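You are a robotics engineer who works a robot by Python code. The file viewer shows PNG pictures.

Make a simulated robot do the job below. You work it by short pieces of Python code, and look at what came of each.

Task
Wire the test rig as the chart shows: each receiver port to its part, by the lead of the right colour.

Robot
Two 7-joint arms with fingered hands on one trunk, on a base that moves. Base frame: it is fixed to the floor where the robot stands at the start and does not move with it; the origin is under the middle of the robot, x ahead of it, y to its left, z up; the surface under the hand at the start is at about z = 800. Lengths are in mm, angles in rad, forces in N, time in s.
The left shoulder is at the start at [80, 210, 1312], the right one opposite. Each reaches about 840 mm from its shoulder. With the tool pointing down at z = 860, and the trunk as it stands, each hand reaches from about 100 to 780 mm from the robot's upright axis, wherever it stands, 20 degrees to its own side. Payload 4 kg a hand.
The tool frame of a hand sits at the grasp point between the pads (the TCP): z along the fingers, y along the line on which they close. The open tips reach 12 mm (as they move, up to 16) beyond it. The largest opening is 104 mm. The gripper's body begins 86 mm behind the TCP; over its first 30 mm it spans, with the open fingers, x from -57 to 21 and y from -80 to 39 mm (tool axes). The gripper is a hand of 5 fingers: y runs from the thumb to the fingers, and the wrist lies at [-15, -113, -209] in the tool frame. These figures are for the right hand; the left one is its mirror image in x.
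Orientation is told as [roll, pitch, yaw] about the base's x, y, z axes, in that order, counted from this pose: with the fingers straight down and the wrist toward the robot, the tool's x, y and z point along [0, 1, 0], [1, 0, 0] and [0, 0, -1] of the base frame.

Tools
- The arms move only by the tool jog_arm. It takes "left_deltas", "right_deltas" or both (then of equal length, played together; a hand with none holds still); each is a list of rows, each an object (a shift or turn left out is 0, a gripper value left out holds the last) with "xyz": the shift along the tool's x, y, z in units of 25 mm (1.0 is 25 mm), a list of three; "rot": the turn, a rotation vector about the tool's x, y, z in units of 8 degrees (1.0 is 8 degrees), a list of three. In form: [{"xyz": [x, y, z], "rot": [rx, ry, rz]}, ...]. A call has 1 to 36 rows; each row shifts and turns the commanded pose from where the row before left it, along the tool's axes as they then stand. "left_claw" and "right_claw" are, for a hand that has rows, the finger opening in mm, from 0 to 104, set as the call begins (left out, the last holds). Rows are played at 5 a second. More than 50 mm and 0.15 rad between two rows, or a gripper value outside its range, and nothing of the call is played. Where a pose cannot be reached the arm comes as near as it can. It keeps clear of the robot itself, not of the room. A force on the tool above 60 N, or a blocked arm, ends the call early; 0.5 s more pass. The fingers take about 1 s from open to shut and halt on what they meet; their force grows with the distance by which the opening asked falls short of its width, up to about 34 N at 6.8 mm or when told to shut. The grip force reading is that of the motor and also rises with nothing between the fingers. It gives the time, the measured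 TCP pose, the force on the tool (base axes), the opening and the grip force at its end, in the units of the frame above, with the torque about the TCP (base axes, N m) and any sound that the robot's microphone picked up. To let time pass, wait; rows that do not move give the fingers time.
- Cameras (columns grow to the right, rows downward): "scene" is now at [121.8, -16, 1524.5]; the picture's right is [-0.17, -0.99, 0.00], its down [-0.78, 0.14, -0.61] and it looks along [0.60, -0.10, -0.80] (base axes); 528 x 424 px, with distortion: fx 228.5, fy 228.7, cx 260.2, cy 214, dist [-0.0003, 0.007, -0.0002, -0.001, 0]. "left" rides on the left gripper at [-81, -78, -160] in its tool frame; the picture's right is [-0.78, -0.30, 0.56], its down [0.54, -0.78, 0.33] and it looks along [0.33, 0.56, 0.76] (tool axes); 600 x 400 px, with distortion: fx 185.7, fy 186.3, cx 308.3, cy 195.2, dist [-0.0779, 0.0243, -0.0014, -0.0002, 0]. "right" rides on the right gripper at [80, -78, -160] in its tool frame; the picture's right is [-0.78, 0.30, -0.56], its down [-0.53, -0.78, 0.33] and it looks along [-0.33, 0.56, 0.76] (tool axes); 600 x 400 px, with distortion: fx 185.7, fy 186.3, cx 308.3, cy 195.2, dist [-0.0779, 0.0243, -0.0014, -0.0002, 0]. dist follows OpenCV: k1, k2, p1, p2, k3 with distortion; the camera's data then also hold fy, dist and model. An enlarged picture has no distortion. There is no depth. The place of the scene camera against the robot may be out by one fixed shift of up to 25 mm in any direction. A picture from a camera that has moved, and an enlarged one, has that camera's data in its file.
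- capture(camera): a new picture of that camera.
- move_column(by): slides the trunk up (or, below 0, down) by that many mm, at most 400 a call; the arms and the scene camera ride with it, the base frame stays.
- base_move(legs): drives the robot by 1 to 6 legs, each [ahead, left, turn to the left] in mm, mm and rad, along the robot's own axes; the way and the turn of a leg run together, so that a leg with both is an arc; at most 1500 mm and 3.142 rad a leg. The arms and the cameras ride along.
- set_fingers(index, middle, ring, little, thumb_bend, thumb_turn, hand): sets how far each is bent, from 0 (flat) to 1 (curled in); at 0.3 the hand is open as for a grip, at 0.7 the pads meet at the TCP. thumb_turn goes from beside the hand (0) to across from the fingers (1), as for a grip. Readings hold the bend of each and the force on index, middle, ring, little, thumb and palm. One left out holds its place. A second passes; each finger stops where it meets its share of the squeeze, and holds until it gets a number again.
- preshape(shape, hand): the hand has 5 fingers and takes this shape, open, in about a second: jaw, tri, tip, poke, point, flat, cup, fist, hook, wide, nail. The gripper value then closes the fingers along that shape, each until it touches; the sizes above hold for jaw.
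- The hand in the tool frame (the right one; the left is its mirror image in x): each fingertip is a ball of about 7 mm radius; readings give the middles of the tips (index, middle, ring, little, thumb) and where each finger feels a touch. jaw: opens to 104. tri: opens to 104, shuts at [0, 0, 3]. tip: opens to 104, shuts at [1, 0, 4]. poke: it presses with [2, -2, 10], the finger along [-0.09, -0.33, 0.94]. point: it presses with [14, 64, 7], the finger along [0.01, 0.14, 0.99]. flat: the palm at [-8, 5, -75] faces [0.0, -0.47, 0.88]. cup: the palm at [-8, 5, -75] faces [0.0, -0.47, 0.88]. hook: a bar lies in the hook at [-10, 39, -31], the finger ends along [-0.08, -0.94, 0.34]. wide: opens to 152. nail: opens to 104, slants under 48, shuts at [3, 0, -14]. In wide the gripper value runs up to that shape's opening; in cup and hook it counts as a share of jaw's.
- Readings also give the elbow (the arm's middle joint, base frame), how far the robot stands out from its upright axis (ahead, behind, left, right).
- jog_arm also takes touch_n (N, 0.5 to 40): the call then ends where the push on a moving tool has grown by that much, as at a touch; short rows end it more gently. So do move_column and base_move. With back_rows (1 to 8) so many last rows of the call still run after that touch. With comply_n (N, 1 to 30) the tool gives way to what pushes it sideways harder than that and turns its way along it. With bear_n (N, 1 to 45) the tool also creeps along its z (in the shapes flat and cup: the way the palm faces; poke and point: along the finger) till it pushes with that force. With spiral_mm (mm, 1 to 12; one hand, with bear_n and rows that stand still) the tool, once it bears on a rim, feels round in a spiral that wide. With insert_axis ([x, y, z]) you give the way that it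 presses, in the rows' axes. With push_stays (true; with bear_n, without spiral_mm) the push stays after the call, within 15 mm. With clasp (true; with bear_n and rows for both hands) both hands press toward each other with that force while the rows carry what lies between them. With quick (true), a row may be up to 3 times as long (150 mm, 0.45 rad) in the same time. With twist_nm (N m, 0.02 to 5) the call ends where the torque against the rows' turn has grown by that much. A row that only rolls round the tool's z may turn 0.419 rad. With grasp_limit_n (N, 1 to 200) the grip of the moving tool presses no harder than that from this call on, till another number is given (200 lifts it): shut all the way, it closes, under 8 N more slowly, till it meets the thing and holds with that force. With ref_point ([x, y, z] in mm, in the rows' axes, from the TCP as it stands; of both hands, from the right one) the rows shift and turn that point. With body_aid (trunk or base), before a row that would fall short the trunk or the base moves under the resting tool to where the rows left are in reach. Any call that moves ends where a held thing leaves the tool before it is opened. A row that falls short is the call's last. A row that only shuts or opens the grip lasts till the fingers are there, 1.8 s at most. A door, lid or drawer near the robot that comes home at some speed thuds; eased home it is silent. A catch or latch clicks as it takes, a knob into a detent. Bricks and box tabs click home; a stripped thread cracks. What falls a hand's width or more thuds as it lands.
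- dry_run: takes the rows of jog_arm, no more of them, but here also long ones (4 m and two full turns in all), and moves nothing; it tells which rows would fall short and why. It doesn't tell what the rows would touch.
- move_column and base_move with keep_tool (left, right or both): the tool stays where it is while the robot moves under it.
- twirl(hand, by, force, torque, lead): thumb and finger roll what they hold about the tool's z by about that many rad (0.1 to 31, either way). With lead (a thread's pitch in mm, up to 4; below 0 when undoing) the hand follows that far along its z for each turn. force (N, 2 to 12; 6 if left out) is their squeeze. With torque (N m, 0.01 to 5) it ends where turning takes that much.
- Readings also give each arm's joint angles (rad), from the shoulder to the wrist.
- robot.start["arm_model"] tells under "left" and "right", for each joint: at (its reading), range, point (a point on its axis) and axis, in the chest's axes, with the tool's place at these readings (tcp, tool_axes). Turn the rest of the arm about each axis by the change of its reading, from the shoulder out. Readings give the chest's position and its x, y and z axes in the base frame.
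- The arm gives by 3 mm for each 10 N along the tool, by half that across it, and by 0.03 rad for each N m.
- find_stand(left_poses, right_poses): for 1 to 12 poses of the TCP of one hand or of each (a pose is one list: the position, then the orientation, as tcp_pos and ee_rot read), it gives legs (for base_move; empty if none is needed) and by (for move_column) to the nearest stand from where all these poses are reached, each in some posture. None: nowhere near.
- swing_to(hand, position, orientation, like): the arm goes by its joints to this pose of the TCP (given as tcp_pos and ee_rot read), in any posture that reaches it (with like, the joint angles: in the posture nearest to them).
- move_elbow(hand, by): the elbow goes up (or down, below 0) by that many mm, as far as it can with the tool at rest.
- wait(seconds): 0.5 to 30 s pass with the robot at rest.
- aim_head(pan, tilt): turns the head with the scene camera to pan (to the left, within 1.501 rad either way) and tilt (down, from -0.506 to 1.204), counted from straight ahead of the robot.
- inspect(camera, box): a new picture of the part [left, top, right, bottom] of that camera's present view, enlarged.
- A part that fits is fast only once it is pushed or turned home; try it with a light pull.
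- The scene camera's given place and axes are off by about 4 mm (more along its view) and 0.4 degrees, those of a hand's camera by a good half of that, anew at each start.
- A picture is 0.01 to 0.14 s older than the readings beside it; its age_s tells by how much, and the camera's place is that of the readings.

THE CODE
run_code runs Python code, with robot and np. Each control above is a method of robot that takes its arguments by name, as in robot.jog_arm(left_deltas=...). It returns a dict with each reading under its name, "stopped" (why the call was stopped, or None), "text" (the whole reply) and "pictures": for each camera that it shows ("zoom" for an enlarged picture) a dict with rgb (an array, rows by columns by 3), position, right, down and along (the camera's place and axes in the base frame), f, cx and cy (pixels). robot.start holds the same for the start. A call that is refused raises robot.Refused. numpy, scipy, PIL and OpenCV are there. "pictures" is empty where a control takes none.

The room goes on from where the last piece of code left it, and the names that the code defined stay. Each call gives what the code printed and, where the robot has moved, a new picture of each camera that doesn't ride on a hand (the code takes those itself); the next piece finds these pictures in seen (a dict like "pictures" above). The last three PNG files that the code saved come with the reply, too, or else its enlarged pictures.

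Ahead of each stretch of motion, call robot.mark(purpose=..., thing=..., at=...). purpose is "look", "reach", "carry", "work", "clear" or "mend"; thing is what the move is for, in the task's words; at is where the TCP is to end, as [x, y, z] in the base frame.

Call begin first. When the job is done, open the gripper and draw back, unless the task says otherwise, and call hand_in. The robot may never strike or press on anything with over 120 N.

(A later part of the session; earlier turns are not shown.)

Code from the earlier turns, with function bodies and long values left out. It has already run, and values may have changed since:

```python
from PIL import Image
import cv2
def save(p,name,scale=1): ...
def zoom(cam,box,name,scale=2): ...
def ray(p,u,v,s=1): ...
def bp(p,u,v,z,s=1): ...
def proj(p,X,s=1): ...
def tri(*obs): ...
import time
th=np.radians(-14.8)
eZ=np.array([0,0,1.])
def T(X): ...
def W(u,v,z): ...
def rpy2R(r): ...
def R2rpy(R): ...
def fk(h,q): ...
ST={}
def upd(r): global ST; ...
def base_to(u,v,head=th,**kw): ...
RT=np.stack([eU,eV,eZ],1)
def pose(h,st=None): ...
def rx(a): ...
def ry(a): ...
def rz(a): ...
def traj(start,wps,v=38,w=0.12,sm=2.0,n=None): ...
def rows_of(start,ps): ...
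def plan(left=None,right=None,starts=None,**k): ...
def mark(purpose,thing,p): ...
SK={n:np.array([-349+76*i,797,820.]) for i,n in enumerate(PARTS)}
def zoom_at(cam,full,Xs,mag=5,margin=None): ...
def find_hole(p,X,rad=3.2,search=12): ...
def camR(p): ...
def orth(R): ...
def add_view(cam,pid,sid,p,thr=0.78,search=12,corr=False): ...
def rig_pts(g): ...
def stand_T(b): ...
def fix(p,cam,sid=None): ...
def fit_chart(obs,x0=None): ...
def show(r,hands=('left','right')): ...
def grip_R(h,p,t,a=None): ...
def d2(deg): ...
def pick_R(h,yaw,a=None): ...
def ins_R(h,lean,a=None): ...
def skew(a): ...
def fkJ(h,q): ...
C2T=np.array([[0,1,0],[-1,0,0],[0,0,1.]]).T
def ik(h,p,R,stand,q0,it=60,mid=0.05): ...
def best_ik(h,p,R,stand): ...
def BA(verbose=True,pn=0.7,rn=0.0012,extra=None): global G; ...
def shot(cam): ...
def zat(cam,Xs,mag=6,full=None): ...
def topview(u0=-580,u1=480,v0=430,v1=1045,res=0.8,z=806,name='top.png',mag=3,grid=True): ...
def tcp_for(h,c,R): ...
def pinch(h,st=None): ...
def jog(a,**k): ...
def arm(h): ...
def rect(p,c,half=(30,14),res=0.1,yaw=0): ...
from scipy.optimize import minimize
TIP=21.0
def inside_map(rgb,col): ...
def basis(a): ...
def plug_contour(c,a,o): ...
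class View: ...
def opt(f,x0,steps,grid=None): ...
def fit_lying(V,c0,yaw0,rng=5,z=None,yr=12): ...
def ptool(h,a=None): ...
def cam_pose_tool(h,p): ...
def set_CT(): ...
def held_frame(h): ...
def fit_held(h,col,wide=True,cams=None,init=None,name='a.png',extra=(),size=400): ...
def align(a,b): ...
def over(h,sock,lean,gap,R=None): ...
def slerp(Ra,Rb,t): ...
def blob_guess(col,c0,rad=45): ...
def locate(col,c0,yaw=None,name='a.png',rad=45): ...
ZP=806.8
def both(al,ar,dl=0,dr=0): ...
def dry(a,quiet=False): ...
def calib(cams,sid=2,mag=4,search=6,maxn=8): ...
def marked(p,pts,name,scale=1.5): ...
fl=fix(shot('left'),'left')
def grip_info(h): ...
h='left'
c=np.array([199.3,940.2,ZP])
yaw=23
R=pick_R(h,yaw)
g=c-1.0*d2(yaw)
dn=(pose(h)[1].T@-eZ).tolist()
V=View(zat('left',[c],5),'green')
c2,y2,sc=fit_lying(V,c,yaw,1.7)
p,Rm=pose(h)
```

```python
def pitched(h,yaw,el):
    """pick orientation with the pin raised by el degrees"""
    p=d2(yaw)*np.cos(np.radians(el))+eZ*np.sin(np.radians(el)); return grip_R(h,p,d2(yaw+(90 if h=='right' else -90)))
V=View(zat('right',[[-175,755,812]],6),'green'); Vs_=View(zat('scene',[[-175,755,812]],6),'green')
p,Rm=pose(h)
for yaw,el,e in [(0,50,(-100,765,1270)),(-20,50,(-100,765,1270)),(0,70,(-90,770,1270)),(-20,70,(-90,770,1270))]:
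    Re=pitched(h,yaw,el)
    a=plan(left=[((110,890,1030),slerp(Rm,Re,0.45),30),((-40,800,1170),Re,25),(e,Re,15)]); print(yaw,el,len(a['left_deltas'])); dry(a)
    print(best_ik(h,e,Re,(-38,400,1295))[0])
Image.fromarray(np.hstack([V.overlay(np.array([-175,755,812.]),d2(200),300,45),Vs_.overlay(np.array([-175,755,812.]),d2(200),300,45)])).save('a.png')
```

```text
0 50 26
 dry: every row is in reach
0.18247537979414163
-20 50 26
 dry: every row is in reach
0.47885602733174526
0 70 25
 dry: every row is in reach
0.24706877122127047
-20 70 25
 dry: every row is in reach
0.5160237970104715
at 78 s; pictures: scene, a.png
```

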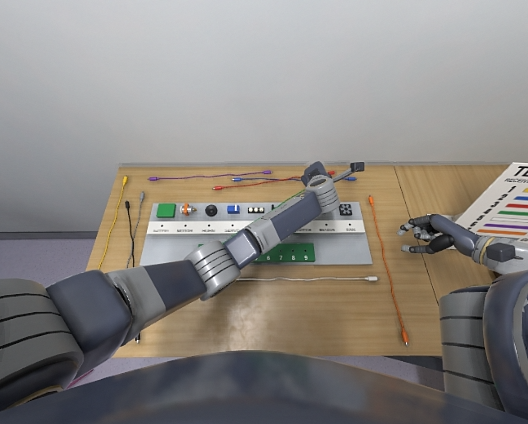

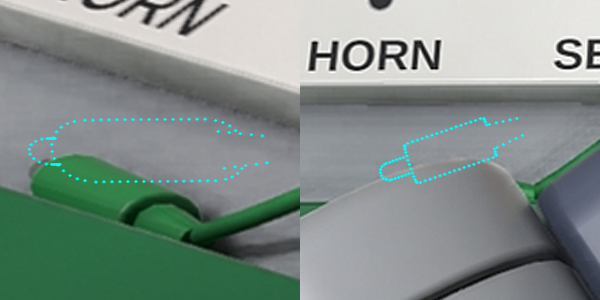

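```python
Re=pitched(h,-15,65)
mark('mend','green lead',(-90,770,1190))
r=jog(plan(left=[((110,890,1030),slerp(Rm,Re,0.45),30),((-40,800,1160),Re,25),((-100,765,1195),Re,15)])); grip_info(h); arm(h)
Vs=fit_held(h,'green',cams=['left'],size=300)
save(zat('scene',[[-130,750,900]],2.5),'b.png',1.5); save(shot('right'),'r.png',1.5)
```

```text
t 83.5 stopped: None
  left T [-103.1  764.7 1191.8] rot [-1.711, -0.003, -0.52] F [ 1.   0.2 -0.1] w 5.9 gf 2.8
 grip left: w 5.9 f [2.5, 0.0, 0.2, 0.0, 2.6, 0.0] sep 22.0 | idx tip[-0.8 10.   4.3] al 0.1 dn 1.8 y -5.2 ang 19 | thb tip[ -1.4 -11.9   2.8] al 0.4 dn 2.3 y 5.9 ang 21
  left q [0.12, 0.0, 0.25, 2.03, 1.66, -1.5, 0.53] elbow [-240.4  461.2  994.4]
 held left along,up,pivot,y,yaw [-1.6 -2.9  4.1 -2.1 -3.3] score 0.25 tip [-15.6  -3.8  17.2]
at 84 s; pictures: scene, a.png, b.png, r.png
```

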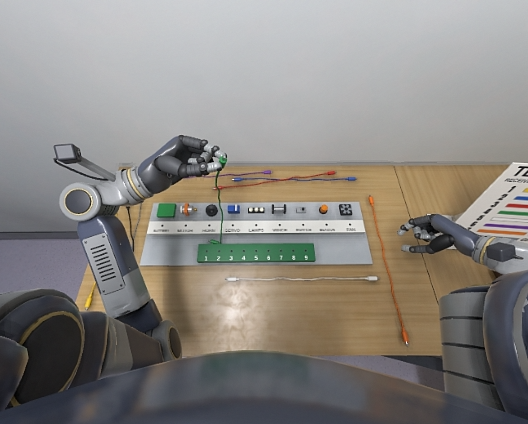

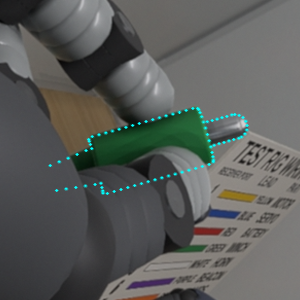

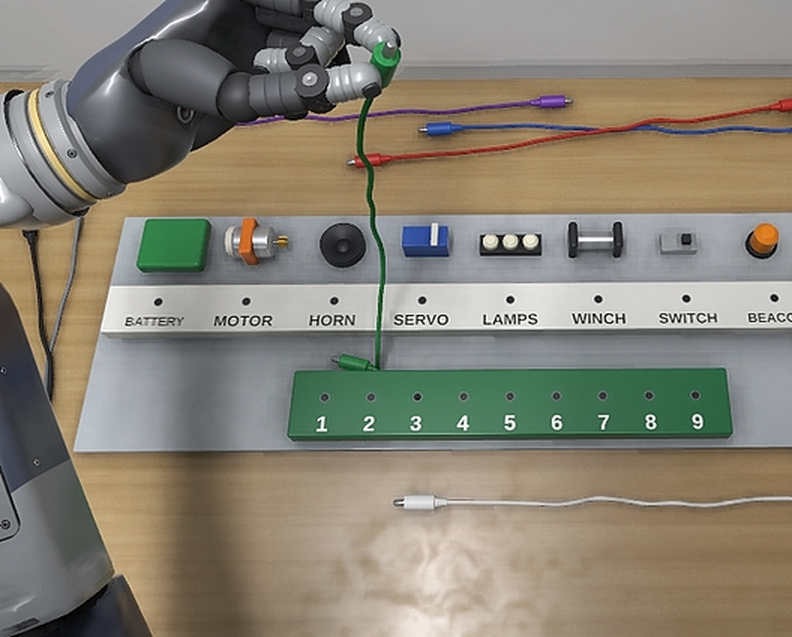

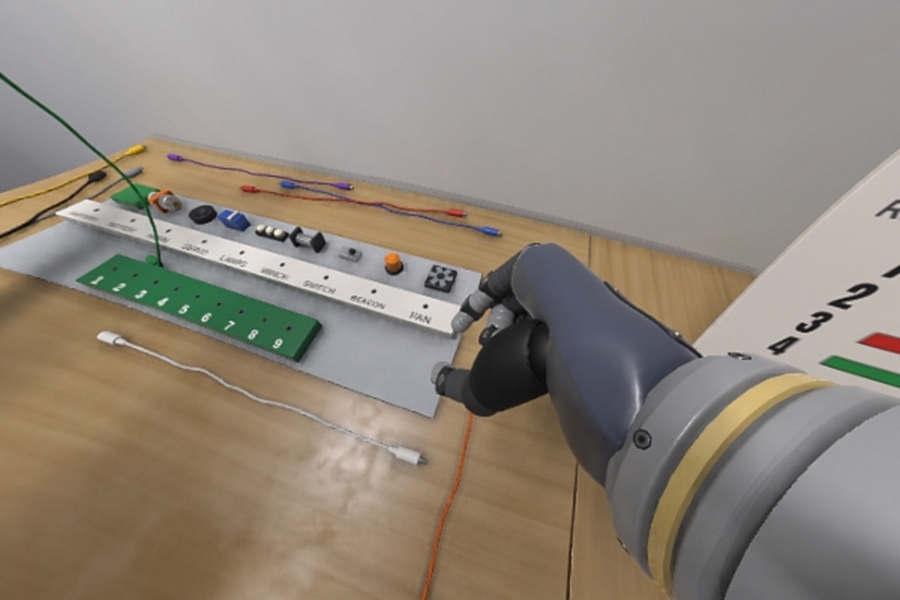

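```python
p,Rm=pose('left'); Ri=ins_R('right',-90); pr,Rr=pose('right')
so=tcp_for('right',SK['P4']+[0,-45,40],Ri)
al=plan(left=[((-125,750,1235),Rm,10),((-110,735,1280),Rm,10),((-80,716,1282),Rm,7)],sm=3)
ar=plan(right=[((120,680,930),slerp(Rr,Ri,0.6)),(so+[25,-20,15],Ri),(so,Ri,18)],w=0.13)
ab=both(al,ar); print(len(ab['left_deltas']),len(al['left_deltas']))
mark('mend','green lead',so)
if dry(ab):
    r=jog(ab); grip_info('left'); arm('right')
    ims=[]
    for k in range(4):
        z=zat('right',[SK['P4']+[0,0,30]],3); ims.append(cv2.resize(z['rgb'],(450,300))); time.sleep(0.3)
    Image.fromarray(np.vstack([np.hstack(ims[:2]),np.hstack(ims[2:])])).save('a.png')
    save(zat('scene',[SK['P4']+[0,0,30]],4),'b.png',1.3)
```

```text
21 19
 dry: right hand would fall short: row 6, 7, 8, 9, 10, 11, 12, 13, 14, 15, 16, 17 (row 6: joint 1, 3 at its end (1 is at the shoulder); short by 7.0 mm and 0.035 rad; another posture of the arm reaches the last pose; with body_aid the robot looks for a place from which the rows are in reach)
at 84 s; pictures: scene
```

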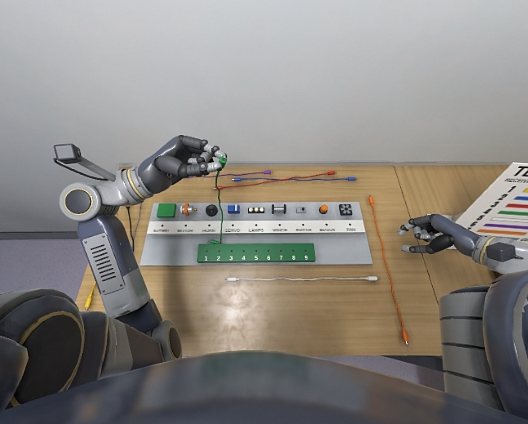

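```python
for k,w_ in enumerate([
  [((100,740,920),Rr),((0,690,900),slerp(Rr,Ri,0.7)),(so,Ri,18)],
  [((60,780,930),Rr),((-30,700,900),slerp(Rr,Ri,0.7)),(so,Ri,18)],
  [((200,760,940),slerp(Rr,Ri,0.15)),((20,720,910),slerp(Rr,Ri,0.7)),(so,Ri,18)],
  [((200,720,1000),slerp(Rr,Ri,0.2)),((0,700,950),Ri),(so,Ri,18)]]):
    ar=plan(right=w_,w=0.13); print(k,len(ar['right_deltas'])); dry(ar)
b=best_ik('right',so,Ri,(-38,400,1295)); print(b[0],np.round(b[1],2).tolist(),b[2][3])
```

```text
0 25
 dry: right hand would fall short: row 11, 12, 13, 14, 15, 16, 17, 18, 19 (row 11: joint 3 at its end (1 is at the shoulder); short by 3.0 mm and 0.035 rad; another posture of the arm reaches the last pose; with body_aid the robot looks for a place from which the rows are in reach)
1 26
 dry: right hand would fall short: row 17, 18, 19, 20 (row 17: joint 3 at its end (1 is at the shoulder); short by 5.0 mm and 0.052 rad; another posture of the arm reaches the last pose; with body_aid the robot looks for a place from which the rows are in reach)
2 22
 dry: right hand would fall short: row 10, 11, 12, 13, 14, 15, 16, 17, 18, 19, 20 (row 10: joint 3 at its end (1 is at the shoulder); short by 5.0 mm and 0.035 rad; another posture of the arm reaches the last pose; with body_aid the robot looks for a place from which the rows are in reach)
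3 26
 dry: right hand would fall short: row 11, 12, 13, 14, 15, 16, 17, 18, 19, 20, 21, 22, 24 (row 11: joint 1, 3 at its end (1 is at the shoulder); short by 14.0 mm and 0.105 rad; another posture of the arm reaches the last pose; with body_aid the robot looks for a place from which the rows are in reach)
0.45814367051036875 [-0.18, -0.69, -0.54, 1.82, -0.38, -0.1, -1.18] [ 218.   278.1 1075.3]
at 84 s; pictures: scene
```

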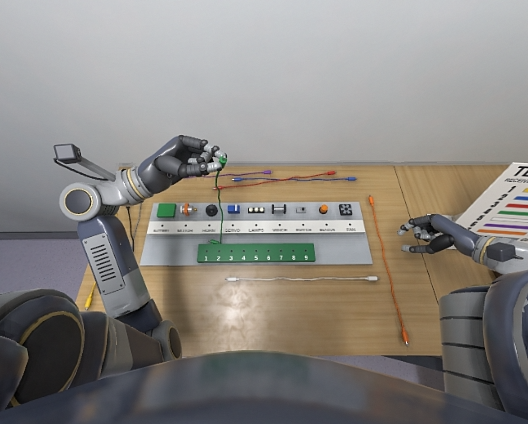

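```python
def stand_now():
    c=T(ST['chest position']); return (c[0]-3,c[1],c[2],np.degrees(ST['robot x, y, heading'][2]-th))
def manifold(h,p,R,stand,q0,n=14,step=0.18):
    out=[]; q,e,m,P=ik(h,p,R,stand,q0,50,mid=0)
    for sg in(-1,1):
        qq=q.copy(); prev=None; part=[]
        for i in range(n):
            J=fkJ(h,qq)[3]; nv=np.linalg.svd(J)[2][-1]
            nv=nv*sg if prev is None else nv*np.sign(nv@prev); prev=nv
            qq,e,m,P=ik(h,p,R,stand,qq+step*nv*2,8,mid=0)
            if e>2 or m.min()<0.01: break
            part.append((qq,m.min(),P[3]))
        out=part[::-1]+[(q,ik(h,p,R,stand,q,1,mid=0)[2].min(),ik(h,p,R,stand,q,1,mid=0)[3][3])] if sg<0 else out+part
    return out
np.set_printoptions(precision=1)
sd=stand_now(); print(sd)
for lean in(-90,-70):
    R_=ins_R('right',lean); t_=tcp_for('right',SK['P4']+d2(lean)*40+[0,0,40],R_); print(lean)
    for q,m,el in manifold('right',t_,R_,sd,b[1]): print('  ',np.round(q,2).tolist(),'%.2f'%m,el)
Image.new('RGB',(8,8)).save('n.png')
```

```text
(np.float64(-38.419960927559465), np.float64(402.6093346755514), np.float64(1296.9), np.float64(-0.15419845291448506))
-90
   [0.12, -0.81, -0.57, 1.82, 1.02, -0.22, -2.76] 0.24 [ 153.8  251.5 1102.3]
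   [0.02, -0.77, -0.56, 1.82, 0.82, -0.15, -2.5] 0.38 [ 175.9  259.5 1092.6]
   [-0.03, -0.74, -0.56, 1.82, 0.59, -0.12, -2.23] 0.41 [ 188.8  265.4 1087.1]
   [-0.08, -0.72, -0.55, 1.82, 0.35, -0.11, -1.97] 0.43 [ 197.6  270.1 1083.3]
   [-0.11, -0.71, -0.55, 1.82, 0.11, -0.1, -1.7] 0.44 [ 204.8  274.2 1080.3]
   [-0.15, -0.7, -0.54, 1.82, -0.13, -0.1, -1.44] 0.46 [ 211.4  278.4 1077.6]
   [-0.19, -0.68, -0.53, 1.82, -0.37, -0.11, -1.17] 0.47 [ 218.3  283.1 1074.7]
   [-0.23, -0.66, -0.52, 1.82, -0.61, -0.12, -0.91] 0.49 [ 226.6  289.2 1071.3]
   [-0.3, -0.64, -0.5, 1.82, -0.83, -0.16, -0.64] 0.51 [ 238.   298.6 1066.7]
   [-0.43, -0.6, -0.47, 1.82, -1.02, -0.22, -0.39] 0.55 [ 255.3  315.3 1059.9]
   [-0.62, -0.55, -0.4, 1.82, -1.13, -0.32, -0.18] 0.60 [ 277.8  343.1 1051.5]
   [-0.88, -0.51, -0.28, 1.82, -1.16, -0.45, -0.03] 0.64 [ 299.4  379.9 1044.2]
   [-1.16, -0.48, -0.14, 1.82, -1.15, -0.57, 0.08] 0.67 [ 314.8  419.5 1040. ]
   [-1.44, -0.47, 0.01, 1.82, -1.13, -0.69, 0.18] 0.43 [ 323.6  459.8 1038.8]
   [-1.73, -0.48, 0.16, 1.82, -1.09, -0.81, 0.26] 0.14 [ 326.4  501.2 1040.6]
-70
   [0.4, -0.78, -0.39, 1.87, 1.0, -0.97, -2.99] 0.02 [  90.7  271.3 1096.1]
   [0.13, -0.71, -0.33, 1.87, 1.06, -0.8, -2.86] 0.14 [ 149.9  271.6 1081.3]
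   [-0.14, -0.66, -0.25, 1.87, 1.1, -0.64, -2.73] 0.27 [ 204.2  284.6 1070.9]
   [-0.42, -0.62, -0.16, 1.87, 1.1, -0.49, -2.59] 0.41 [ 251.   306.8 1064.5]
   [-0.67, -0.61, -0.06, 1.87, 1.06, -0.36, -2.42] 0.55 [ 288.4  334.1 1061.7]
   [-0.88, -0.6, 0.03, 1.87, 0.94, -0.26, -2.21] 0.55 [ 314.9  360.6 1061.5]
   [-1.03, -0.61, 0.09, 1.87, 0.76, -0.2, -1.96] 0.54 [ 331.4  381.7 1062.4]
   [-1.13, -0.62, 0.13, 1.87, 0.55, -0.16, -1.7] 0.54 [ 341.4  397.  1063.6]
   [-1.21, -0.62, 0.16, 1.87, 0.32, -0.14, -1.43] 0.53 [ 348.2  408.9 1064.7]
   [-1.27, -0.63, 0.18, 1.87, 0.08, -0.13, -1.17] 0.52 [ 353.5  419.2 1065.9]
   [-1.33, -0.63, 0.2, 1.87, -0.15, -0.13, -0.9] 0.52 [ 358.1  429.2 1067.2]
   [-1.39, -0.64, 0.22, 1.87, -0.39, -0.15, -0.64] 0.48 [ 362.6  440.3 1068.7]
   [-1.47, -0.65, 0.25, 1.87, -0.61, -0.17, -0.37] 0.40 [ 367.4  454.1 1070.8]
   [-1.57, -0.67, 0.28, 1.87, -0.82, -0.21, -0.11] 0.30 [ 372.8  473.8 1074.2]
   [-1.72, -0.7, 0.33, 1.87, -0.99, -0.29, 0.14] 0.15 [ 377.9  504.5 1080.3]
at 84 s; pictures: n.png
```

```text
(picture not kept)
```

```python
def hand_spheres(h):
    s=1 if h=='right' else -1
    S=[(0,16,4,8),(0,-16,3,8),(0,28,-12,9),(2,40,-30,10),(4,35,-65,16),(0,-28,-18,10),(0,-35,-45,14),(0,-40,-70,21),(-11,10,-29,9),(-11,-10,-33,9),(-28,8,-33,9),(-28,-12,-38,9),(-44,5,-42,9),(-44,-10,-48,9),
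       (-42,28,-70,15),(-20,32,-70,16),(2,5,-88,21),(-36,0,-90,21),(-15,-45,-120,39),(-15,-80,-165,46),(-15,-113,-209,62),(80,-78,-166,29),(55,-88,-180,14),(30,-98,-192,16)]
    S=np.array(S,float); S[:,0]*=s; return S
HS={h_:hand_spheres(h_) for h_ in('left','right')}
def fkT(h,q,sd):
    x,R,P,J=fkJ(h,q); Rb=rz(sd[3])@C2T; o=np.array(sd[:3]); return Rb@x+o,Rb@R,P@Rb.T+o
def swing_check(h,q0,q1,sd,n=8):
    for t in np.linspace(0,1,n+1):
        p,R,P=fkT(h,(1-t)*np.array(q0)+t*np.array(q1),sd); C=HS[h][:,:3]@R.T+p
        print('   tcp',np.round(p),'low %.0f'%(C[:,2]-HS[h][:,3]).min(),'elbow',np.round(P[3]),'wrist',np.round(P[5]))
R_=ins_R('right',-80); t_=tcp_for('right',SK['P4']+[25,-50,80],R_)
for seed in ([-0.62,-0.55,-0.4,1.82,-1.13,-0.32,-0.18],[-0.1,-0.65,-0.5,1.82,0.3,-0.1,-1.9]):
    q,e,m,P=ik('right',t_,R_,sd,seed,40,mid=0); print(np.round(q,2).tolist(),e); swing_check('right',ST['right_joint angles'],q,sd)
Image.new('RGB',(8,8)).save('n.png')
```

```text
[-1.04, -0.68, -0.07, 2.03, -0.67, -0.3, -0.51] 3.5293211358828453e-13
   tcp [327. 699. 961.] low 949 elbow [ 452.  390. 1356.] wrist [ 454.  585. 1127.]
   tcp [ 152.  829. 1014.] low 996 elbow [ 470.  491. 1262.] wrist [ 334.  721. 1124.]
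   tcp [ -24.  861. 1110.] low 1085 elbow [ 425.  582. 1171.] wrist [ 194.  774. 1147.]
   tcp [-143.  836. 1209.] low 1110 elbow [ 336.  625. 1092.] wrist [  82.  764. 1172.]
   tcp [-198.  806. 1263.] low 1118 elbow [ 245.  605. 1034.] wrist [  10.  723. 1180.]
   tcp [-221.  785. 1239.] low 1098 elbow [ 190.  534. 1002.] wrist [ -28.  669. 1160.]
   tcp [-220.  750. 1139.] low 1056 elbow [195. 447. 999.] wrist [ -31.  607. 1117.]
   tcp [-171.  694. 1007.] low 976 elbow [ 257.  385. 1025.] wrist [   7.  546. 1067.]
   tcp [-58. 659. 905.] low 895 elbow [ 347.  378. 1076.] wrist [  83.  514. 1031.]
[-0.52, -0.73, -0.26, 2.03, 0.44, -0.25, -1.86] 1.9037808433086963e-13
   tcp [327. 699. 961.] low 949 elbow [ 452.  390. 1356.] wrist [ 454.  585. 1127.]
   tcp [ 172.  831. 1016.] low 997 elbow [ 470.  471. 1260.] wrist [ 348.  707. 1118.]
   tcp [  22.  882. 1110.] low 1072 elbow [ 434.  548. 1168.] wrist [ 227.  762. 1134.]
   tcp [ -76.  883. 1203.] low 1094 elbow [ 359.  588. 1089.] wrist [ 126.  767. 1156.]
   tcp [-121.  873. 1251.] low 1102 elbow [ 271.  577. 1031.] wrist [  58.  742. 1164.]
   tcp [-140.  862. 1227.] low 1088 elbow [ 204.  517. 1001.] wrist [  18.  701. 1149.]
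   tcp [-148.  827. 1137.] low 1051 elbow [ 182.  430. 1001.] wrist [   5.  645. 1113.]
   tcp [-129.  753. 1015.] low 967 elbow [ 212.  346. 1031.] wrist [  23.  578. 1067.]
   tcp [-58. 659. 905.] low 895 elbow [ 281.  295. 1087.] wrist [  83.  514. 1031.]
at 84 s; pictures: n.png
```

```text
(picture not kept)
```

```python
for lean in(-60,-70,-80):
    Ri=ins_R('right',lean); so=tcp_for('right',SK['P4']+d2(lean)*45+[0,0,40],Ri); fin=tcp_for('right',SK['P4']+[0,0,12],Ri)
    for k,w_ in enumerate([[((90,760,930),slerp(Rr,Ri,0.1)),((-10,690,895),slerp(Rr,Ri,0.7)),(so,Ri,18)],[((150,740,930),slerp(Rr,Ri,0.3)),(so+[30,0,20],slerp(Rr,Ri,0.85)),(so,Ri,18)]]):
        ar=plan(right=w_+[(fin,Ri,15)],w=0.13); print(lean,k,len(ar['right_deltas'])); dry(ar)
```

```text
-60 0 29
 dry: right hand would fall short: row 13, 14, 15, 16, 17, 18, 20 (row 13: joint 3 at its end (1 is at the shoulder); short by 8.0 mm and 0.07 rad; another posture of the arm reaches the last pose; with body_aid the robot looks for a place from which the rows are in reach)
-60 1 25
 dry: right hand would fall short: row 11, 12, 13, 14, 15, 16, 18 (row 11: joint 1, 3 at its end (1 is at the shoulder); short by 16.0 mm and 0.105 rad; another posture of the arm reaches the last pose; with body_aid the robot looks for a place from which the rows are in reach)
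-70 0 29
 dry: right hand would fall short: row 13, 14, 15, 16, 17, 18, 19 (row 13: joint 3 at its end (1 is at the shoulder); short by 12.0 mm and 0.122 rad; another posture of the arm reaches the last pose; with body_aid the robot looks for a place from which the rows are in reach)
-70 1 24
 dry: right hand would fall short: row 9, 10, 11, 12, 13, 14, 16, 18 (row 9: joint 3 at its end (1 is at the shoulder); short by 9.0 mm and 0.052 rad; another posture of the arm reaches the last pose; with body_aid the robot looks for a place from which the rows are in reach)
-80 0 28
 dry: right hand would fall short: row 12, 13, 14, 15, 16, 17, 18, 19 (row 12: joint 3 at its end (1 is at the shoulder); short by 4.0 mm and 0.035 rad; another posture of the arm reaches the last pose; with body_aid the robot looks for a place from which the rows are in reach)
-80 1 23
 dry: right hand would fall short: row 8, 9, 10, 11, 12, 13, 14, 15, 16, 18 (row 8: joint 3 at its end (1 is at the shoulder); short by 5.0 mm and 0.035 rad; another posture of the arm reaches the last pose; with body_aid the robot looks for a place from which the rows are in reach)
at 84 s; pictures: scene
```

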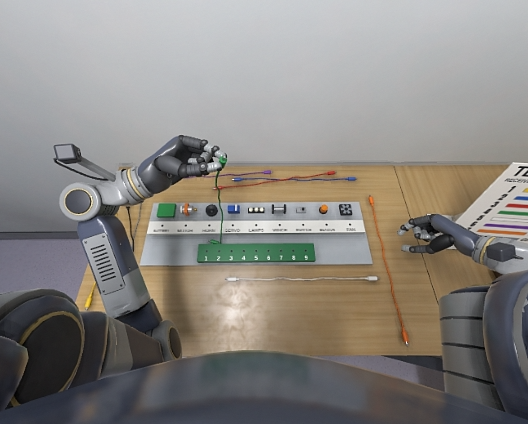

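```python
ar=plan(right=[((120,790,950),slerp(Rr,Ri,0.1),26)])
ab=both(al,ar)
if dry(ab):
    mark('mend','green lead',(120,790,950))
    r=jog(ab); grip_info('left'); arm('right')
    r=robot.move_elbow(hand='right',by=-260); show(r); arm('right'); grip_info('left')
    ims=[]
    for k in range(2):
        ims.append(cv2.resize(zat('right',[SK['P4']+[0,0,30]],3)['rgb'],(450,300))); ims.append(cv2.resize(zat('scene',[SK['P4']+[0,0,30]],6)['rgb'],(450,361))[30:330]); time.sleep(0.4)
    Image.fromarray(np.vstack([np.hstack(ims[:2]),np.hstack(ims[2:])])).save('a.png')
```

```text
dry: every row is in reach
t 87.7 stopped: None
  left T [ -78.4  715.4 1282.6] rot [-1.711, -0.003, -0.522] F [-0.3  1.   0.3] w 6.5 gf 3.0
  right T [119.6 788.9 950.2] rot [0.454, -0.127, -0.12] F [-0.5 -0.2 -0.3] w 26.0 gf 0.0
 grip left: w 6.5 f [2.4, 0.0, 0.0, 0.0, 2.5, 0.0] sep 22.0 | idx tip[-0.8 10.   4.3] al 0.6 dn 2.2 y -4.3 ang 27 | thb tip[ -1.4 -11.9   2.8] al -0.3 dn 2.5 y 6.0 ang 23
  right q [1.34, 1.41, -2.34, 2.08, -0.05, -0.33, 1.84] elbow [ 468.6  536.2 1261. ]
t 89.8 stopped: None
  left T [ -79.7  714.6 1283.2] rot [-1.711, -0.003, -0.522] F [-0.5 -0.   0.2] w 6.5 gf 2.9
  right T [118.8 789.9 950.1] rot [0.454, -0.126, -0.12] F [-0.1 -0.2  0.4] w 26.0 gf 0.1
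  ! right hand out of reach, approached as far as the arm can: row 1
  right q [1.85, 0.79, -2.11, 2.08, 0.85, -0.73, 0.34] elbow [ 379.6  402.8 1095.2]
 grip left: w 6.5 f [2.3, 0.0, 0.0, 0.0, 2.4, 0.1] sep 22.0 | idx tip[-0.8 10.   4.3] al 0.2 dn 1.8 y -5.6 ang 18 | thb tip[ -1.4 -11.9   2.8] al 0.3 dn 3.4 y 5.0 ang 34
at 90 s; pictures: scene, a.png
```

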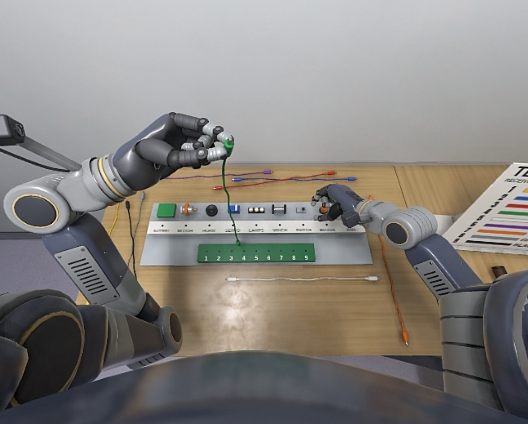

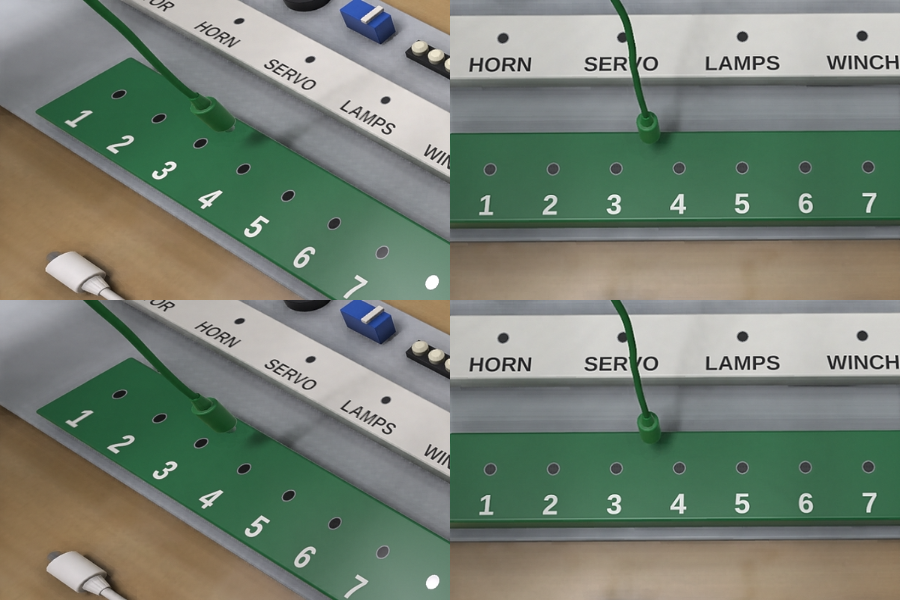

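```python
def fit_free(col,c0,a0,cams,rng=6,name='a.png',mags=None,size=330,extra=(),fine=False):
    c0=np.array(c0,float); a0,b1,b2=basis(np.array(a0,float))
    Vs=[View(zat(cm,[c0],(mags or {}).get(cm,6 if cm=='scene' else 5)),col) for cm in cams]
    def pa(x): a=a0+np.radians(x[3])*b1+np.radians(x[4])*b2; return c0+x[:3],a/np.linalg.norm(a)
    OB=[(RT.T@camR(V.p))[:,:2] for V in Vs[1:]]; n=2*len(OB)
    def f(x,mm):
        c,a=pa(x); s=Vs[0].score(c,a,mm)
        for i,V in enumerate(Vs[1:]): s+=V.score(c+OB[i]@x[5+2*i:7+2*i],a,mm)-0.01*np.sum(x[5+2*i:7+2*i]**2)
        return s
    g=np.arange(-rng,rng+.1,2.)
    x,sc=opt(f,np.zeros(5+n),[1,1,1,5,5]+[.7]*n,None if fine else [g,g,g,[0],[0]]+[[0]]*n)
    for _ in range(2):
        s=minimize(lambda y:-f(y,0.25),x,method='Nelder-Mead',options=dict(initial_simplex=np.vstack([x,x+np.diag([.5,.5,.5,3,3]+[.5]*n)]),maxfev=500,xatol=.02,fatol=1e-5)); x=s.x
    c,a=pa(x); print(' ',col,'centre',c,'axis',np.round(a,3).tolist(),'tip',c+TIP*a,'offs',x[5:],'score %.2f'%-s.fun)
    Image.fromarray(np.hstack([V.overlay(c+(OB[i-1]@x[3+2*i:5+2*i] if i else 0),a,size,32,extra) for i,V in enumerate(Vs)])).save(name); return c,a
zr=zat('right',[SK['P4']+[0,0,30]],3); zs=zat('scene',[SK['P4']+[0,0,30]],6)
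X,e=tri((zr,211,113,0.75),(zs,198,158,450/528)); print(T(X),e)
ch,ah=fit_free('green',T(X),[0,0,-1],['right','scene'],4)
pr,Rr=pose('right')
for lean in(-90,-75,-60):
    Ri=ins_R('right',lean); so=tcp_for('right',ch+d2(lean)*35,Ri); fin=tcp_for('right',SK['P4']+[0,0,12],Ri)
    ar=plan(right=[((10,700,915),slerp(Rr,Ri,0.7)),(so,Ri,18),(tcp_for('right',ch,Ri),Ri,10),(fin,Ri,15)],w=0.12); print(lean,len(ar['right_deltas'])); dry(ar)
```

```text
[-98.6 724.5 863.7] [0.2, 0.2]
  green centre [-98.4 724.9 861.4] axis [-0.016, 0.005, -1.0] tip [-98.8 725.  840.4] offs [-0.  -0.4] score 0.56
-90 26
 dry: right hand would fall short: row 8, 9, 10, 11, 12, 13 (row 8: joint 3 at its end (1 is at the shoulder); short by 9.0 mm and 0.087 rad; another posture of the arm reaches the last pose; with body_aid the robot looks for a place from which the rows are in reach)
-75 26
 dry: right hand would fall short: row 9, 10, 11, 12, 13 (row 9: joint 3 at its end (1 is at the shoulder); short by 11.0 mm and 0.105 rad; another posture of the arm reaches the last pose; with body_aid the robot looks for a place from which the rows are in reach)
-60 27
 dry: right hand would fall short: row 11, 12, 13, 15 (row 11: joint 3 at its end (1 is at the shoulder); short by 12.0 mm and 0.105 rad; another posture of the arm reaches the last pose; with body_aid the robot looks for a place from which the rows are in reach)
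at 90 s; pictures: scene, a.png
```

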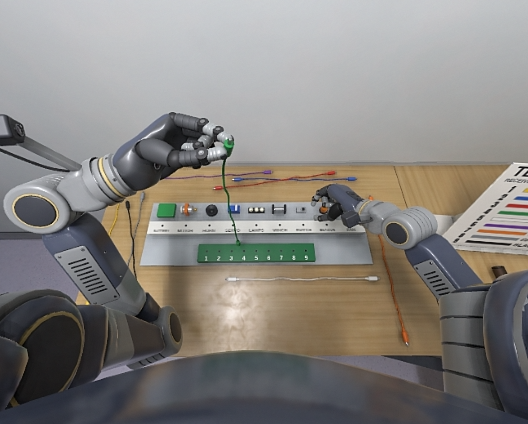

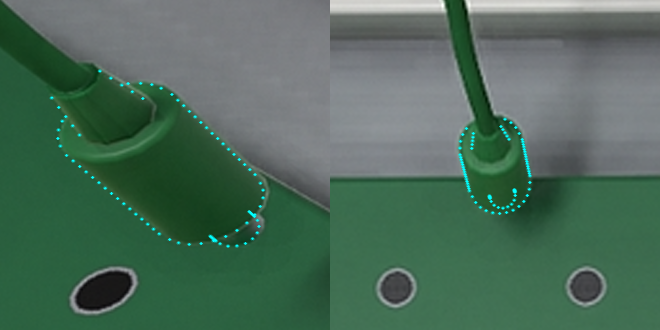

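```python
lean=-85; Ri=ins_R('right',lean); so=tcp_for('right',ch+d2(lean)*30,Ri)
ar=plan(right=[((10,700,920),slerp(Rr,Ri,0.65)),(so+[25,-15,15],Ri,25),(so,Ri,12)],w=0.1); dry(ar)
mark('mend','green lead',so)
r=jog(ar,right_claw=26); arm('right'); grip_info('left')
ch,ah=fit_free('green',ch,[0,0,-1],['right','scene'],4,size=400); print(pinch('right'))
save(shot('right'),'r.png',1.5)
```

```text
dry: right hand would fall short: row 9, 10, 11, 12, 13, 14, 15, 16 (row 9: joint 3 at its end (1 is at the shoulder); short by 4.0 mm and 0.035 rad; another posture of the arm reaches the last pose; with body_aid the robot looks for a place from which the rows are in reach)
t 92.6 stopped: None
  right T [ 54.1 736.8 933. ] rot [-0.118, -0.363, 0.481] F [-0.3  0.7 -0.5] w 27.2 gf 0.0
  ! right hand out of reach, approached as far as the arm can: row 10 (row 10: joint 3 at its end (1 is at the shoulder); short by 10.0 mm and 0.087 rad)
  right q [1.52, 1.02, -2.56, 2.19, -0.44, -0.54, 1.02] elbow [ 437.3  480.2 1153.7]
 grip left: w 6.5 f [2.3, 0.0, 0.1, 0.0, 2.4, 0.0] sep 22.0 | idx tip[-0.8 10.   4.3] al 0.6 dn 1.6 y -5.1 ang 18 | thb tip[ -1.4 -11.9   2.8] al -0.0 dn 2.9 y 5.8 ang 26
  green centre [-95.1 724.9 856.5] axis [0.007, -0.01, -1.0] tip [-94.9 724.7 835.5] offs [ 0.6 -0.2] score 0.80
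[ 53.9 737.3 929.3]
at 93 s; pictures: scene, a.png, r.png
```

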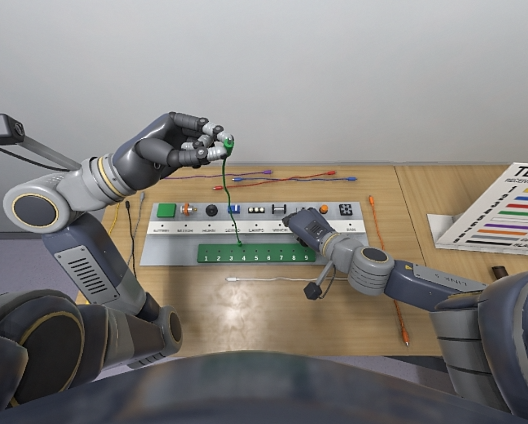

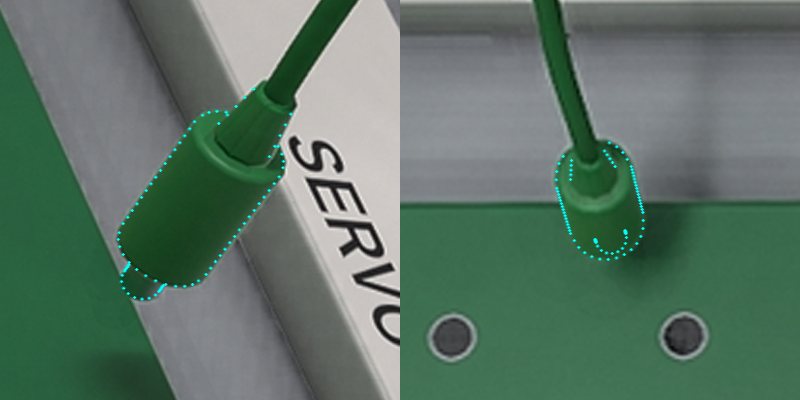

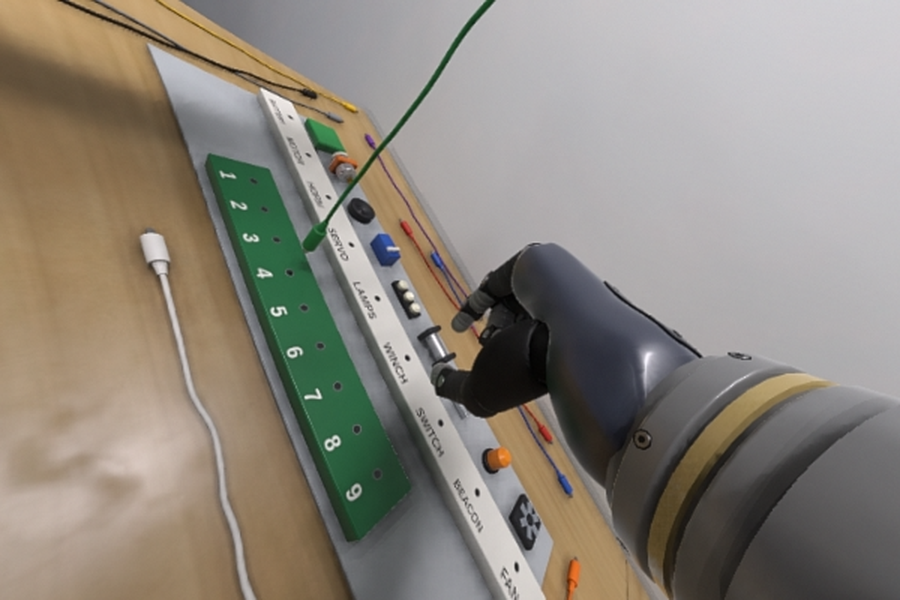

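```python
calib(['right']); BA(); set_CT(); print(pose('left')[0],ST['chest position'])
ch,ah=fit_free('green',ch,[0,0,-1],['right','scene'],2,size=200)
pr,Rr=pose('right'); so=tcp_for('right',ch+d2(lean)*30,Ri)
for k,(w_,v,w) in enumerate([([(so+[25,-15,15],Ri),(so,Ri,12)],15,0.06),([((-20,720,910),Rr),(so+[5,-15,10],Ri),(so,Ri,12)],20,0.06),([((-30,690,890),Rr),(so+[0,-10,5],Ri),(so,Ri,12)],20,0.08)]):
    ar=plan(right=w_,v=v,w=w); print(k,len(ar['right_deltas'])); dry(ar)
```

```text
calib {'r22': ['BATTERY', 'MOTOR', 'P1', 'HORN', 'SERVO', 'P2', 'P3', 'LAMPS', 'WINCH', 'P4', 'P5', 'P6', 'SWITCH', 'BEACON', 'P7', 'P8', 'FAN']}
rms 0.32 rig [-44.482, 799.339, 822.413, 0.001] +- [0.94, 0.9, 0.99]
scene [-1.2 -1.2  1.3] [ 3.2 -8.3 -6.9] +- [1.3 0.9 1. ] [1.1 1.4 1.1]
left [2.5 0.8 2.6] [0.4 3.8 2.2] +- [1.2 1.1 1.1] [0.8 1.2 1.1]
right [ 2.2 -1.9  1.5] [0.6 0.8 0.1] +- [0.9 0.8 1. ] [1.  0.8 0.9]
right [  80.1  -77.6 -159.3] [0.6 0.7 0.8]
left [ -77.5  -78.4 -156.7] [0.9 0.3 0.1]
[ -79.   714.4 1282.9] [398.4, -68.7, 1296.9]
  green centre [-94.5 725.  858.1] axis [0.004, -0.017, -1.0] tip [-94.4 724.7 837.1] offs [ 0.8 -0.2] score 0.78
0 25
 dry: right hand would fall short: row 2, 3, 4, 5, 6, 7, 8, 9, 10, 11, 12, 13, 15 (row 2: joint 3 at its end (1 is at the shoulder); short by 6.0 mm and 0.035 rad; another posture of the arm reaches the last pose; with body_aid the robot looks for a place from which the rows are in reach)
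1 28
 dry: right hand would fall short: row 2, 3, 4, 5, 6, 7, 8, 9, 10, 11, 12, 13, 16, 18, 23 (row 2: joint 3 at its end (1 is at the shoulder); short by 14.0 mm and 0.0 rad; another posture of the arm reaches the last pose; with body_aid the robot looks for a place from which the rows are in reach)
2 23
 dry: right hand would fall short: row 1, 2, 3, 4, 5, 6, 7, 15, 17, 19 (row 1: joint 3 at its end (1 is at the shoulder); short by 3.0 mm and 0.0 rad; another posture of the arm reaches the last pose; with body_aid the robot looks for a place from which the rows are in reach)
at 93 s; pictures: scene, a.png
```

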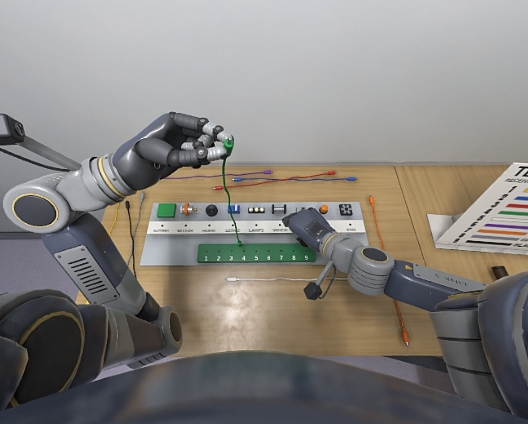

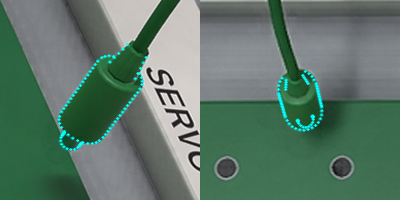

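```python
mark('mend','green lead',so)
r=base_to(-38,300,keep_tool='both'); arm('right'); arm('left'); grip_info('left')
ch,ah=fit_free('green',ch,[0,0,-1],['right','scene'],6,size=200)
pr,Rr=pose('right'); so=tcp_for('right',ch+d2(lean)*30,Ri)
ar=plan(right=[(so+[25,-15,15],Ri),(so,Ri,12)],v=25,w=0.1)
if dry(ar):
    r=jog(ar); arm('right'); grip_info('left')
    ch,ah=fit_free('green',ch,[0,0,-1],['right','scene'],4,size=400); print(pinch('right'))
```

```text
leg [-99.8   1.6] 0.0026912707048392104
t 95.8 stopped: None
  left T [ -81.3  714.8 1282.2] rot [-1.711, -0.005, -0.517] F [ 0.4 -0.6 -0.1] w 5.4 gf 2.8
  right T [ 51.8 740.3 931.6] rot [-0.114, -0.364, 0.485] F [ 0.2  0.1 -0.2] w 27.2 gf 0.0
base [-37.5 306.1   0. ] -14.667719555349075
  right q [1.17, 1.1, -2.21, 1.96, -0.11, -0.46, 1.02] elbow [ 427.   472.7 1171.2]
  left q [0.06, 0.36, 0.17, 2.02, 1.49, -1.42, 0.87] elbow [-252.5  469.2 1008.1]
 grip left: w 5.4 f [2.6, 0.0, 0.1, 0.0, 2.7, 0.1] sep 21.1 | idx tip[-0.8 10.   4.3] al 0.6 dn 2.1 y -5.0 ang 23 | thb tip[ -0.8 -11.    2.4] al 0.7 dn 4.1 y 5.7 ang 35
  green centre [-94.1 726.2 855.4] axis [0.018, -0.014, -1.0] tip [-93.7 725.9 834.4] offs [ 0.4 -0.5] score 0.90
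 dry: every row is in reach
t 99.7 stopped: None
  right T [-92.4 691.9 857.7] rot [-0.994, 0.002, 1.396] F [0.6 0.1 0.8] w 27.2 gf 0.0
  right q [0.68, 0.75, -2.33, 1.67, -0.77, -0.68, 0.46] elbow [ 316.6  541.2 1087.7]
 grip left: w 5.4 f [2.5, 0.0, 0.1, 0.0, 2.7, 0.1] sep 21.1 | idx tip[-0.8 10.   4.3] al 0.7 dn 2.3 y -4.3 ang 28 | thb tip[ -0.8 -11.    2.4] al 1.2 dn 3.4 y 5.0 ang 34
  green centre [-93.6 729.  861.2] axis [-0.089, 0.175, -0.981] tip [-95.5 732.7 840.6] offs [-1.1  0.6] score 0.60
[-91.8 694.9 855.5]
at 100 s; pictures: scene, a.png
```

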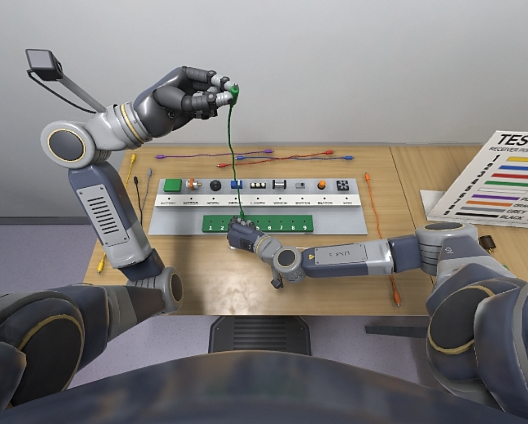

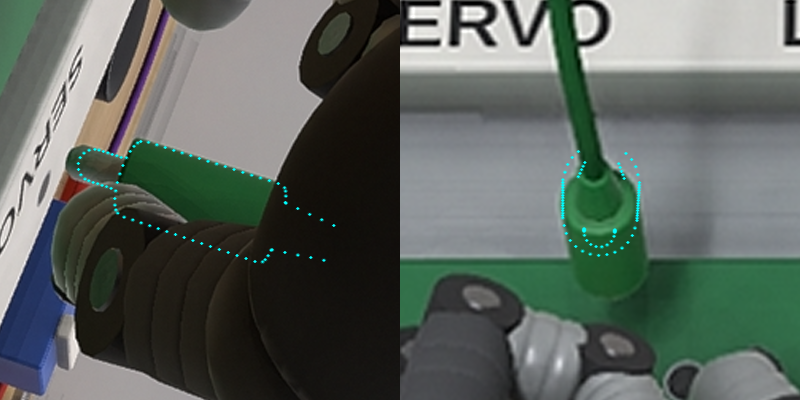

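```python
ch,ah=fit_free('green',[-93.5,724,857],[0,0,-1],['scene','right'],size=400,fine=True); print(pinch('right'),ST['clock'])
```

```text
green centre [-94.9 729.2 858.7] axis [-0.082, 0.195, -0.977] tip [-96.6 733.3 838.1] offs [-0.2  1.1] score 0.63
[-91.8 694.9 855.5] 99.7
at 100 s; pictures: a.png
```

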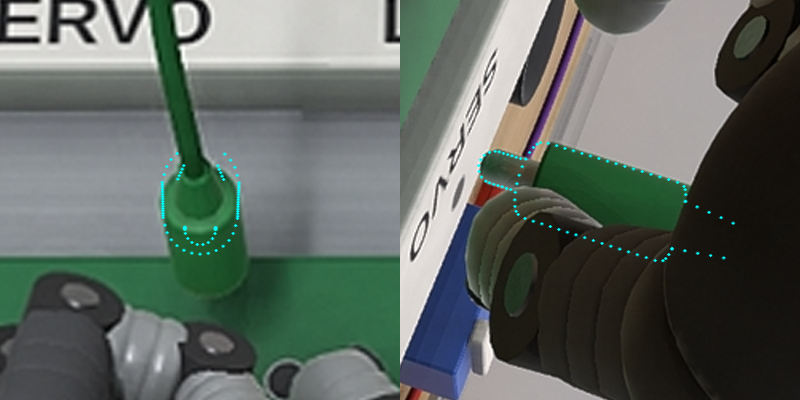

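```python
def fit_free(col,c0,a0,cams,rng=6,name='a.png',size=330,extra=(),fine=False,ap=0.01):
    c0=np.array(c0,float); a0,b1,b2=basis(np.array(a0,float))
    Vs=[View(zat(cm,[c0],6 if cm=='scene' else 5),col) for cm in cams]
    def pa(x): a=a0+np.radians(x[3])*b1+np.radians(x[4])*b2; return c0+x[:3],a/np.linalg.norm(a)
    OB=[(RT.T@camR(V.p))[:,:2] for V in Vs[1:]]; n=2*len(OB)
    def f(x,mm):
        c,a=pa(x); s=Vs[0].score(c,a,mm)-ap*(x[3]**2+x[4]**2)
        for i,V in enumerate(Vs[1:]): s+=V.score(c+OB[i]@x[5+2*i:7+2*i],a,mm)-0.01*np.sum(x[5+2*i:7+2*i]**2)
        return s
    g=np.arange(-rng,rng+.1,1.5)
    x,sc=opt(f,np.zeros(5+n),[1,1,1,1,1]+[.7]*n,None if fine else [g,g,g,[0],[0]]+[[0]]*n)
    for _ in range(2):
        s=minimize(lambda y:-f(y,0.25),x,method='Nelder-Mead',options=dict(initial_simplex=np.vstack([x,x+np.diag([.5,.5,.5,1,1]+[.5]*n)]),maxfev=500,xatol=.02,fatol=1e-5)); x=s.x
    c,a=pa(x); print(' ',col,'centre',c,'axis',np.round(a,3).tolist(),'tip',c+TIP*a,'offs',x[5:],'score %.2f'%-s.fun)
    Image.fromarray(np.hstack([V.overlay(c+(OB[i-1]@x[3+2*i:5+2*i] if i else 0),a,size,32,extra) for i,V in enumerate(Vs)])).save(name); return c,a
ch,ah=fit_free('green',[-93.5,724,857],[0,0,-1],['right','scene'],3,size=400)
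```

```text
green centre [-91.4 724.4 861.5] axis [-0.003, -0.001, -1.0] tip [-91.4 724.4 840.5] offs [-2.5  1.3] score 0.59
at 100 s; pictures: a.png
```

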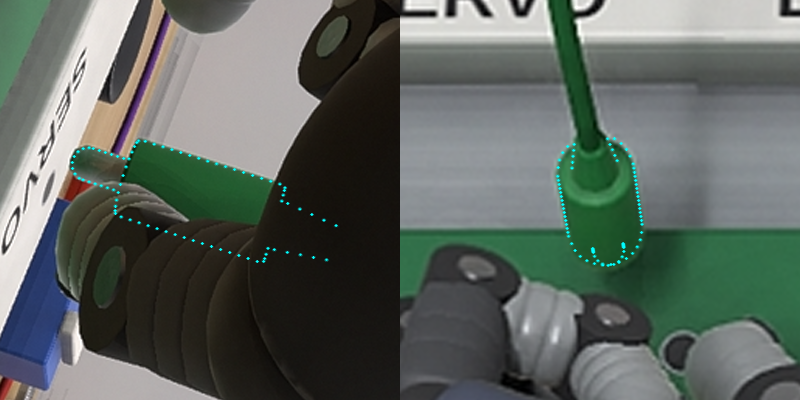

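```python
PINCH={'right':np.array([0.2,-0.8,3.6]),'left':np.array([-0.2,-0.8,3.6])}
gc=np.array([-93.0,724.2,862.3]); tgr=tcp_for('right',gc,Ri)
pl,Rl=pose('left'); Rp=pick_R('left',-85); lp=tcp_for('left',[-305,590,822],Rp)
al=plan(left=[((-190,700,1100),slerp(Rl,Rp,0.5),40),(lp+[15,25,70],Rp,40),(lp,Rp,22)],w=0.13); print(len(al['left_deltas']))
if dry(al):
    mark('mend','green lead',tgr)
    r=jog(plan(right=[(tgr,Ri,9)],sm=1.5),right_claw=22)
    r=jog(dict(right_deltas=[{}]*5),right_claw=0,grasp_limit_n=6); grip_info('right'); grip_info('left')
    if ST['right_finger forces'][0]>1.5:
        mark('mend','green lead',lp)
        r=jog(al); grip_info('left'); grip_info('right'); arm('left')
    Vs=fit_held('right','green',cams=['right'],extra=[SK['P4']])
    save(zat('scene',[[-200,650,850]],2.5),'b.png',1.5)
```

```text
18
 dry: every row is in reach
t 100.9 stopped: None
  right T [-93.6 721.9 862.7] rot [-0.993, 0.003, 1.403] F [-0.2 -0.1  0. ] w 22.4 gf 0.1
t 102.9 stopped: None
  right T [-93.7 721.5 862.8] rot [-0.993, 0.003, 1.405] F [-0.4 -0.1  0.6] w 7.8 gf 6.5
 grip right: w 7.8 f [5.3, 0.0, 0.0, 0.0, 5.3, 0.0] sep 22.4 | idx tip[ 0.7 10.7  4.1] al -0.4 dn -1.0 y -4.4 ang -13 | thb tip[  0.4 -11.7   2.9] al 0.1 dn -0.8 y 5.7 ang -8
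 grip left: w 5.4 f [2.5, 0.0, 0.0, 0.0, 2.6, 0.1] sep 21.1 | idx tip[-0.8 10.   4.3] al -0.1 dn 1.0 y -4.7 ang 12 | thb tip[ -0.8 -11.    2.4] al 1.7 dn 3.7 y 4.9 ang 37
t 104.8 stopped: stopped in row 8 (left hand): the held thing left the tool; the commanded pose is now the measured one
  left T [-162.8  702.1 1145.2] rot [-1.287, -0.181, -0.983] F [-0.1 -0.3  0. ] w 0.1 gf 4.8
  ! heard: thud
 grip left: w 0.1 f [0.0, 0.1, 0.0, 0.1, 0.0, 0.0] sep 12.2
 grip right: w 7.8 f [5.2, 0.1, 0.1, 0.0, 5.2, 0.0] sep 22.4 | idx tip[ 0.7 10.7  4.1] al -0.1 dn -1.2 y -5.2 ang -14 | thb tip[  0.4 -11.7   2.9] al 0.4 dn -0.9 y 6.3 ang -8
  left q [0.39, 0.51, -0.01, 1.49, 1.65, -2.0, 0.1] elbow [-295.5  500.8 1023.3]
 held right along,up,pivot,y,yaw [ 1.5 -2.1  1.2 -0.2 -4.6] score 0.41 tip [19.2 -2.  16.3]
at 105 s; pictures: scene, a.png, b.png
```

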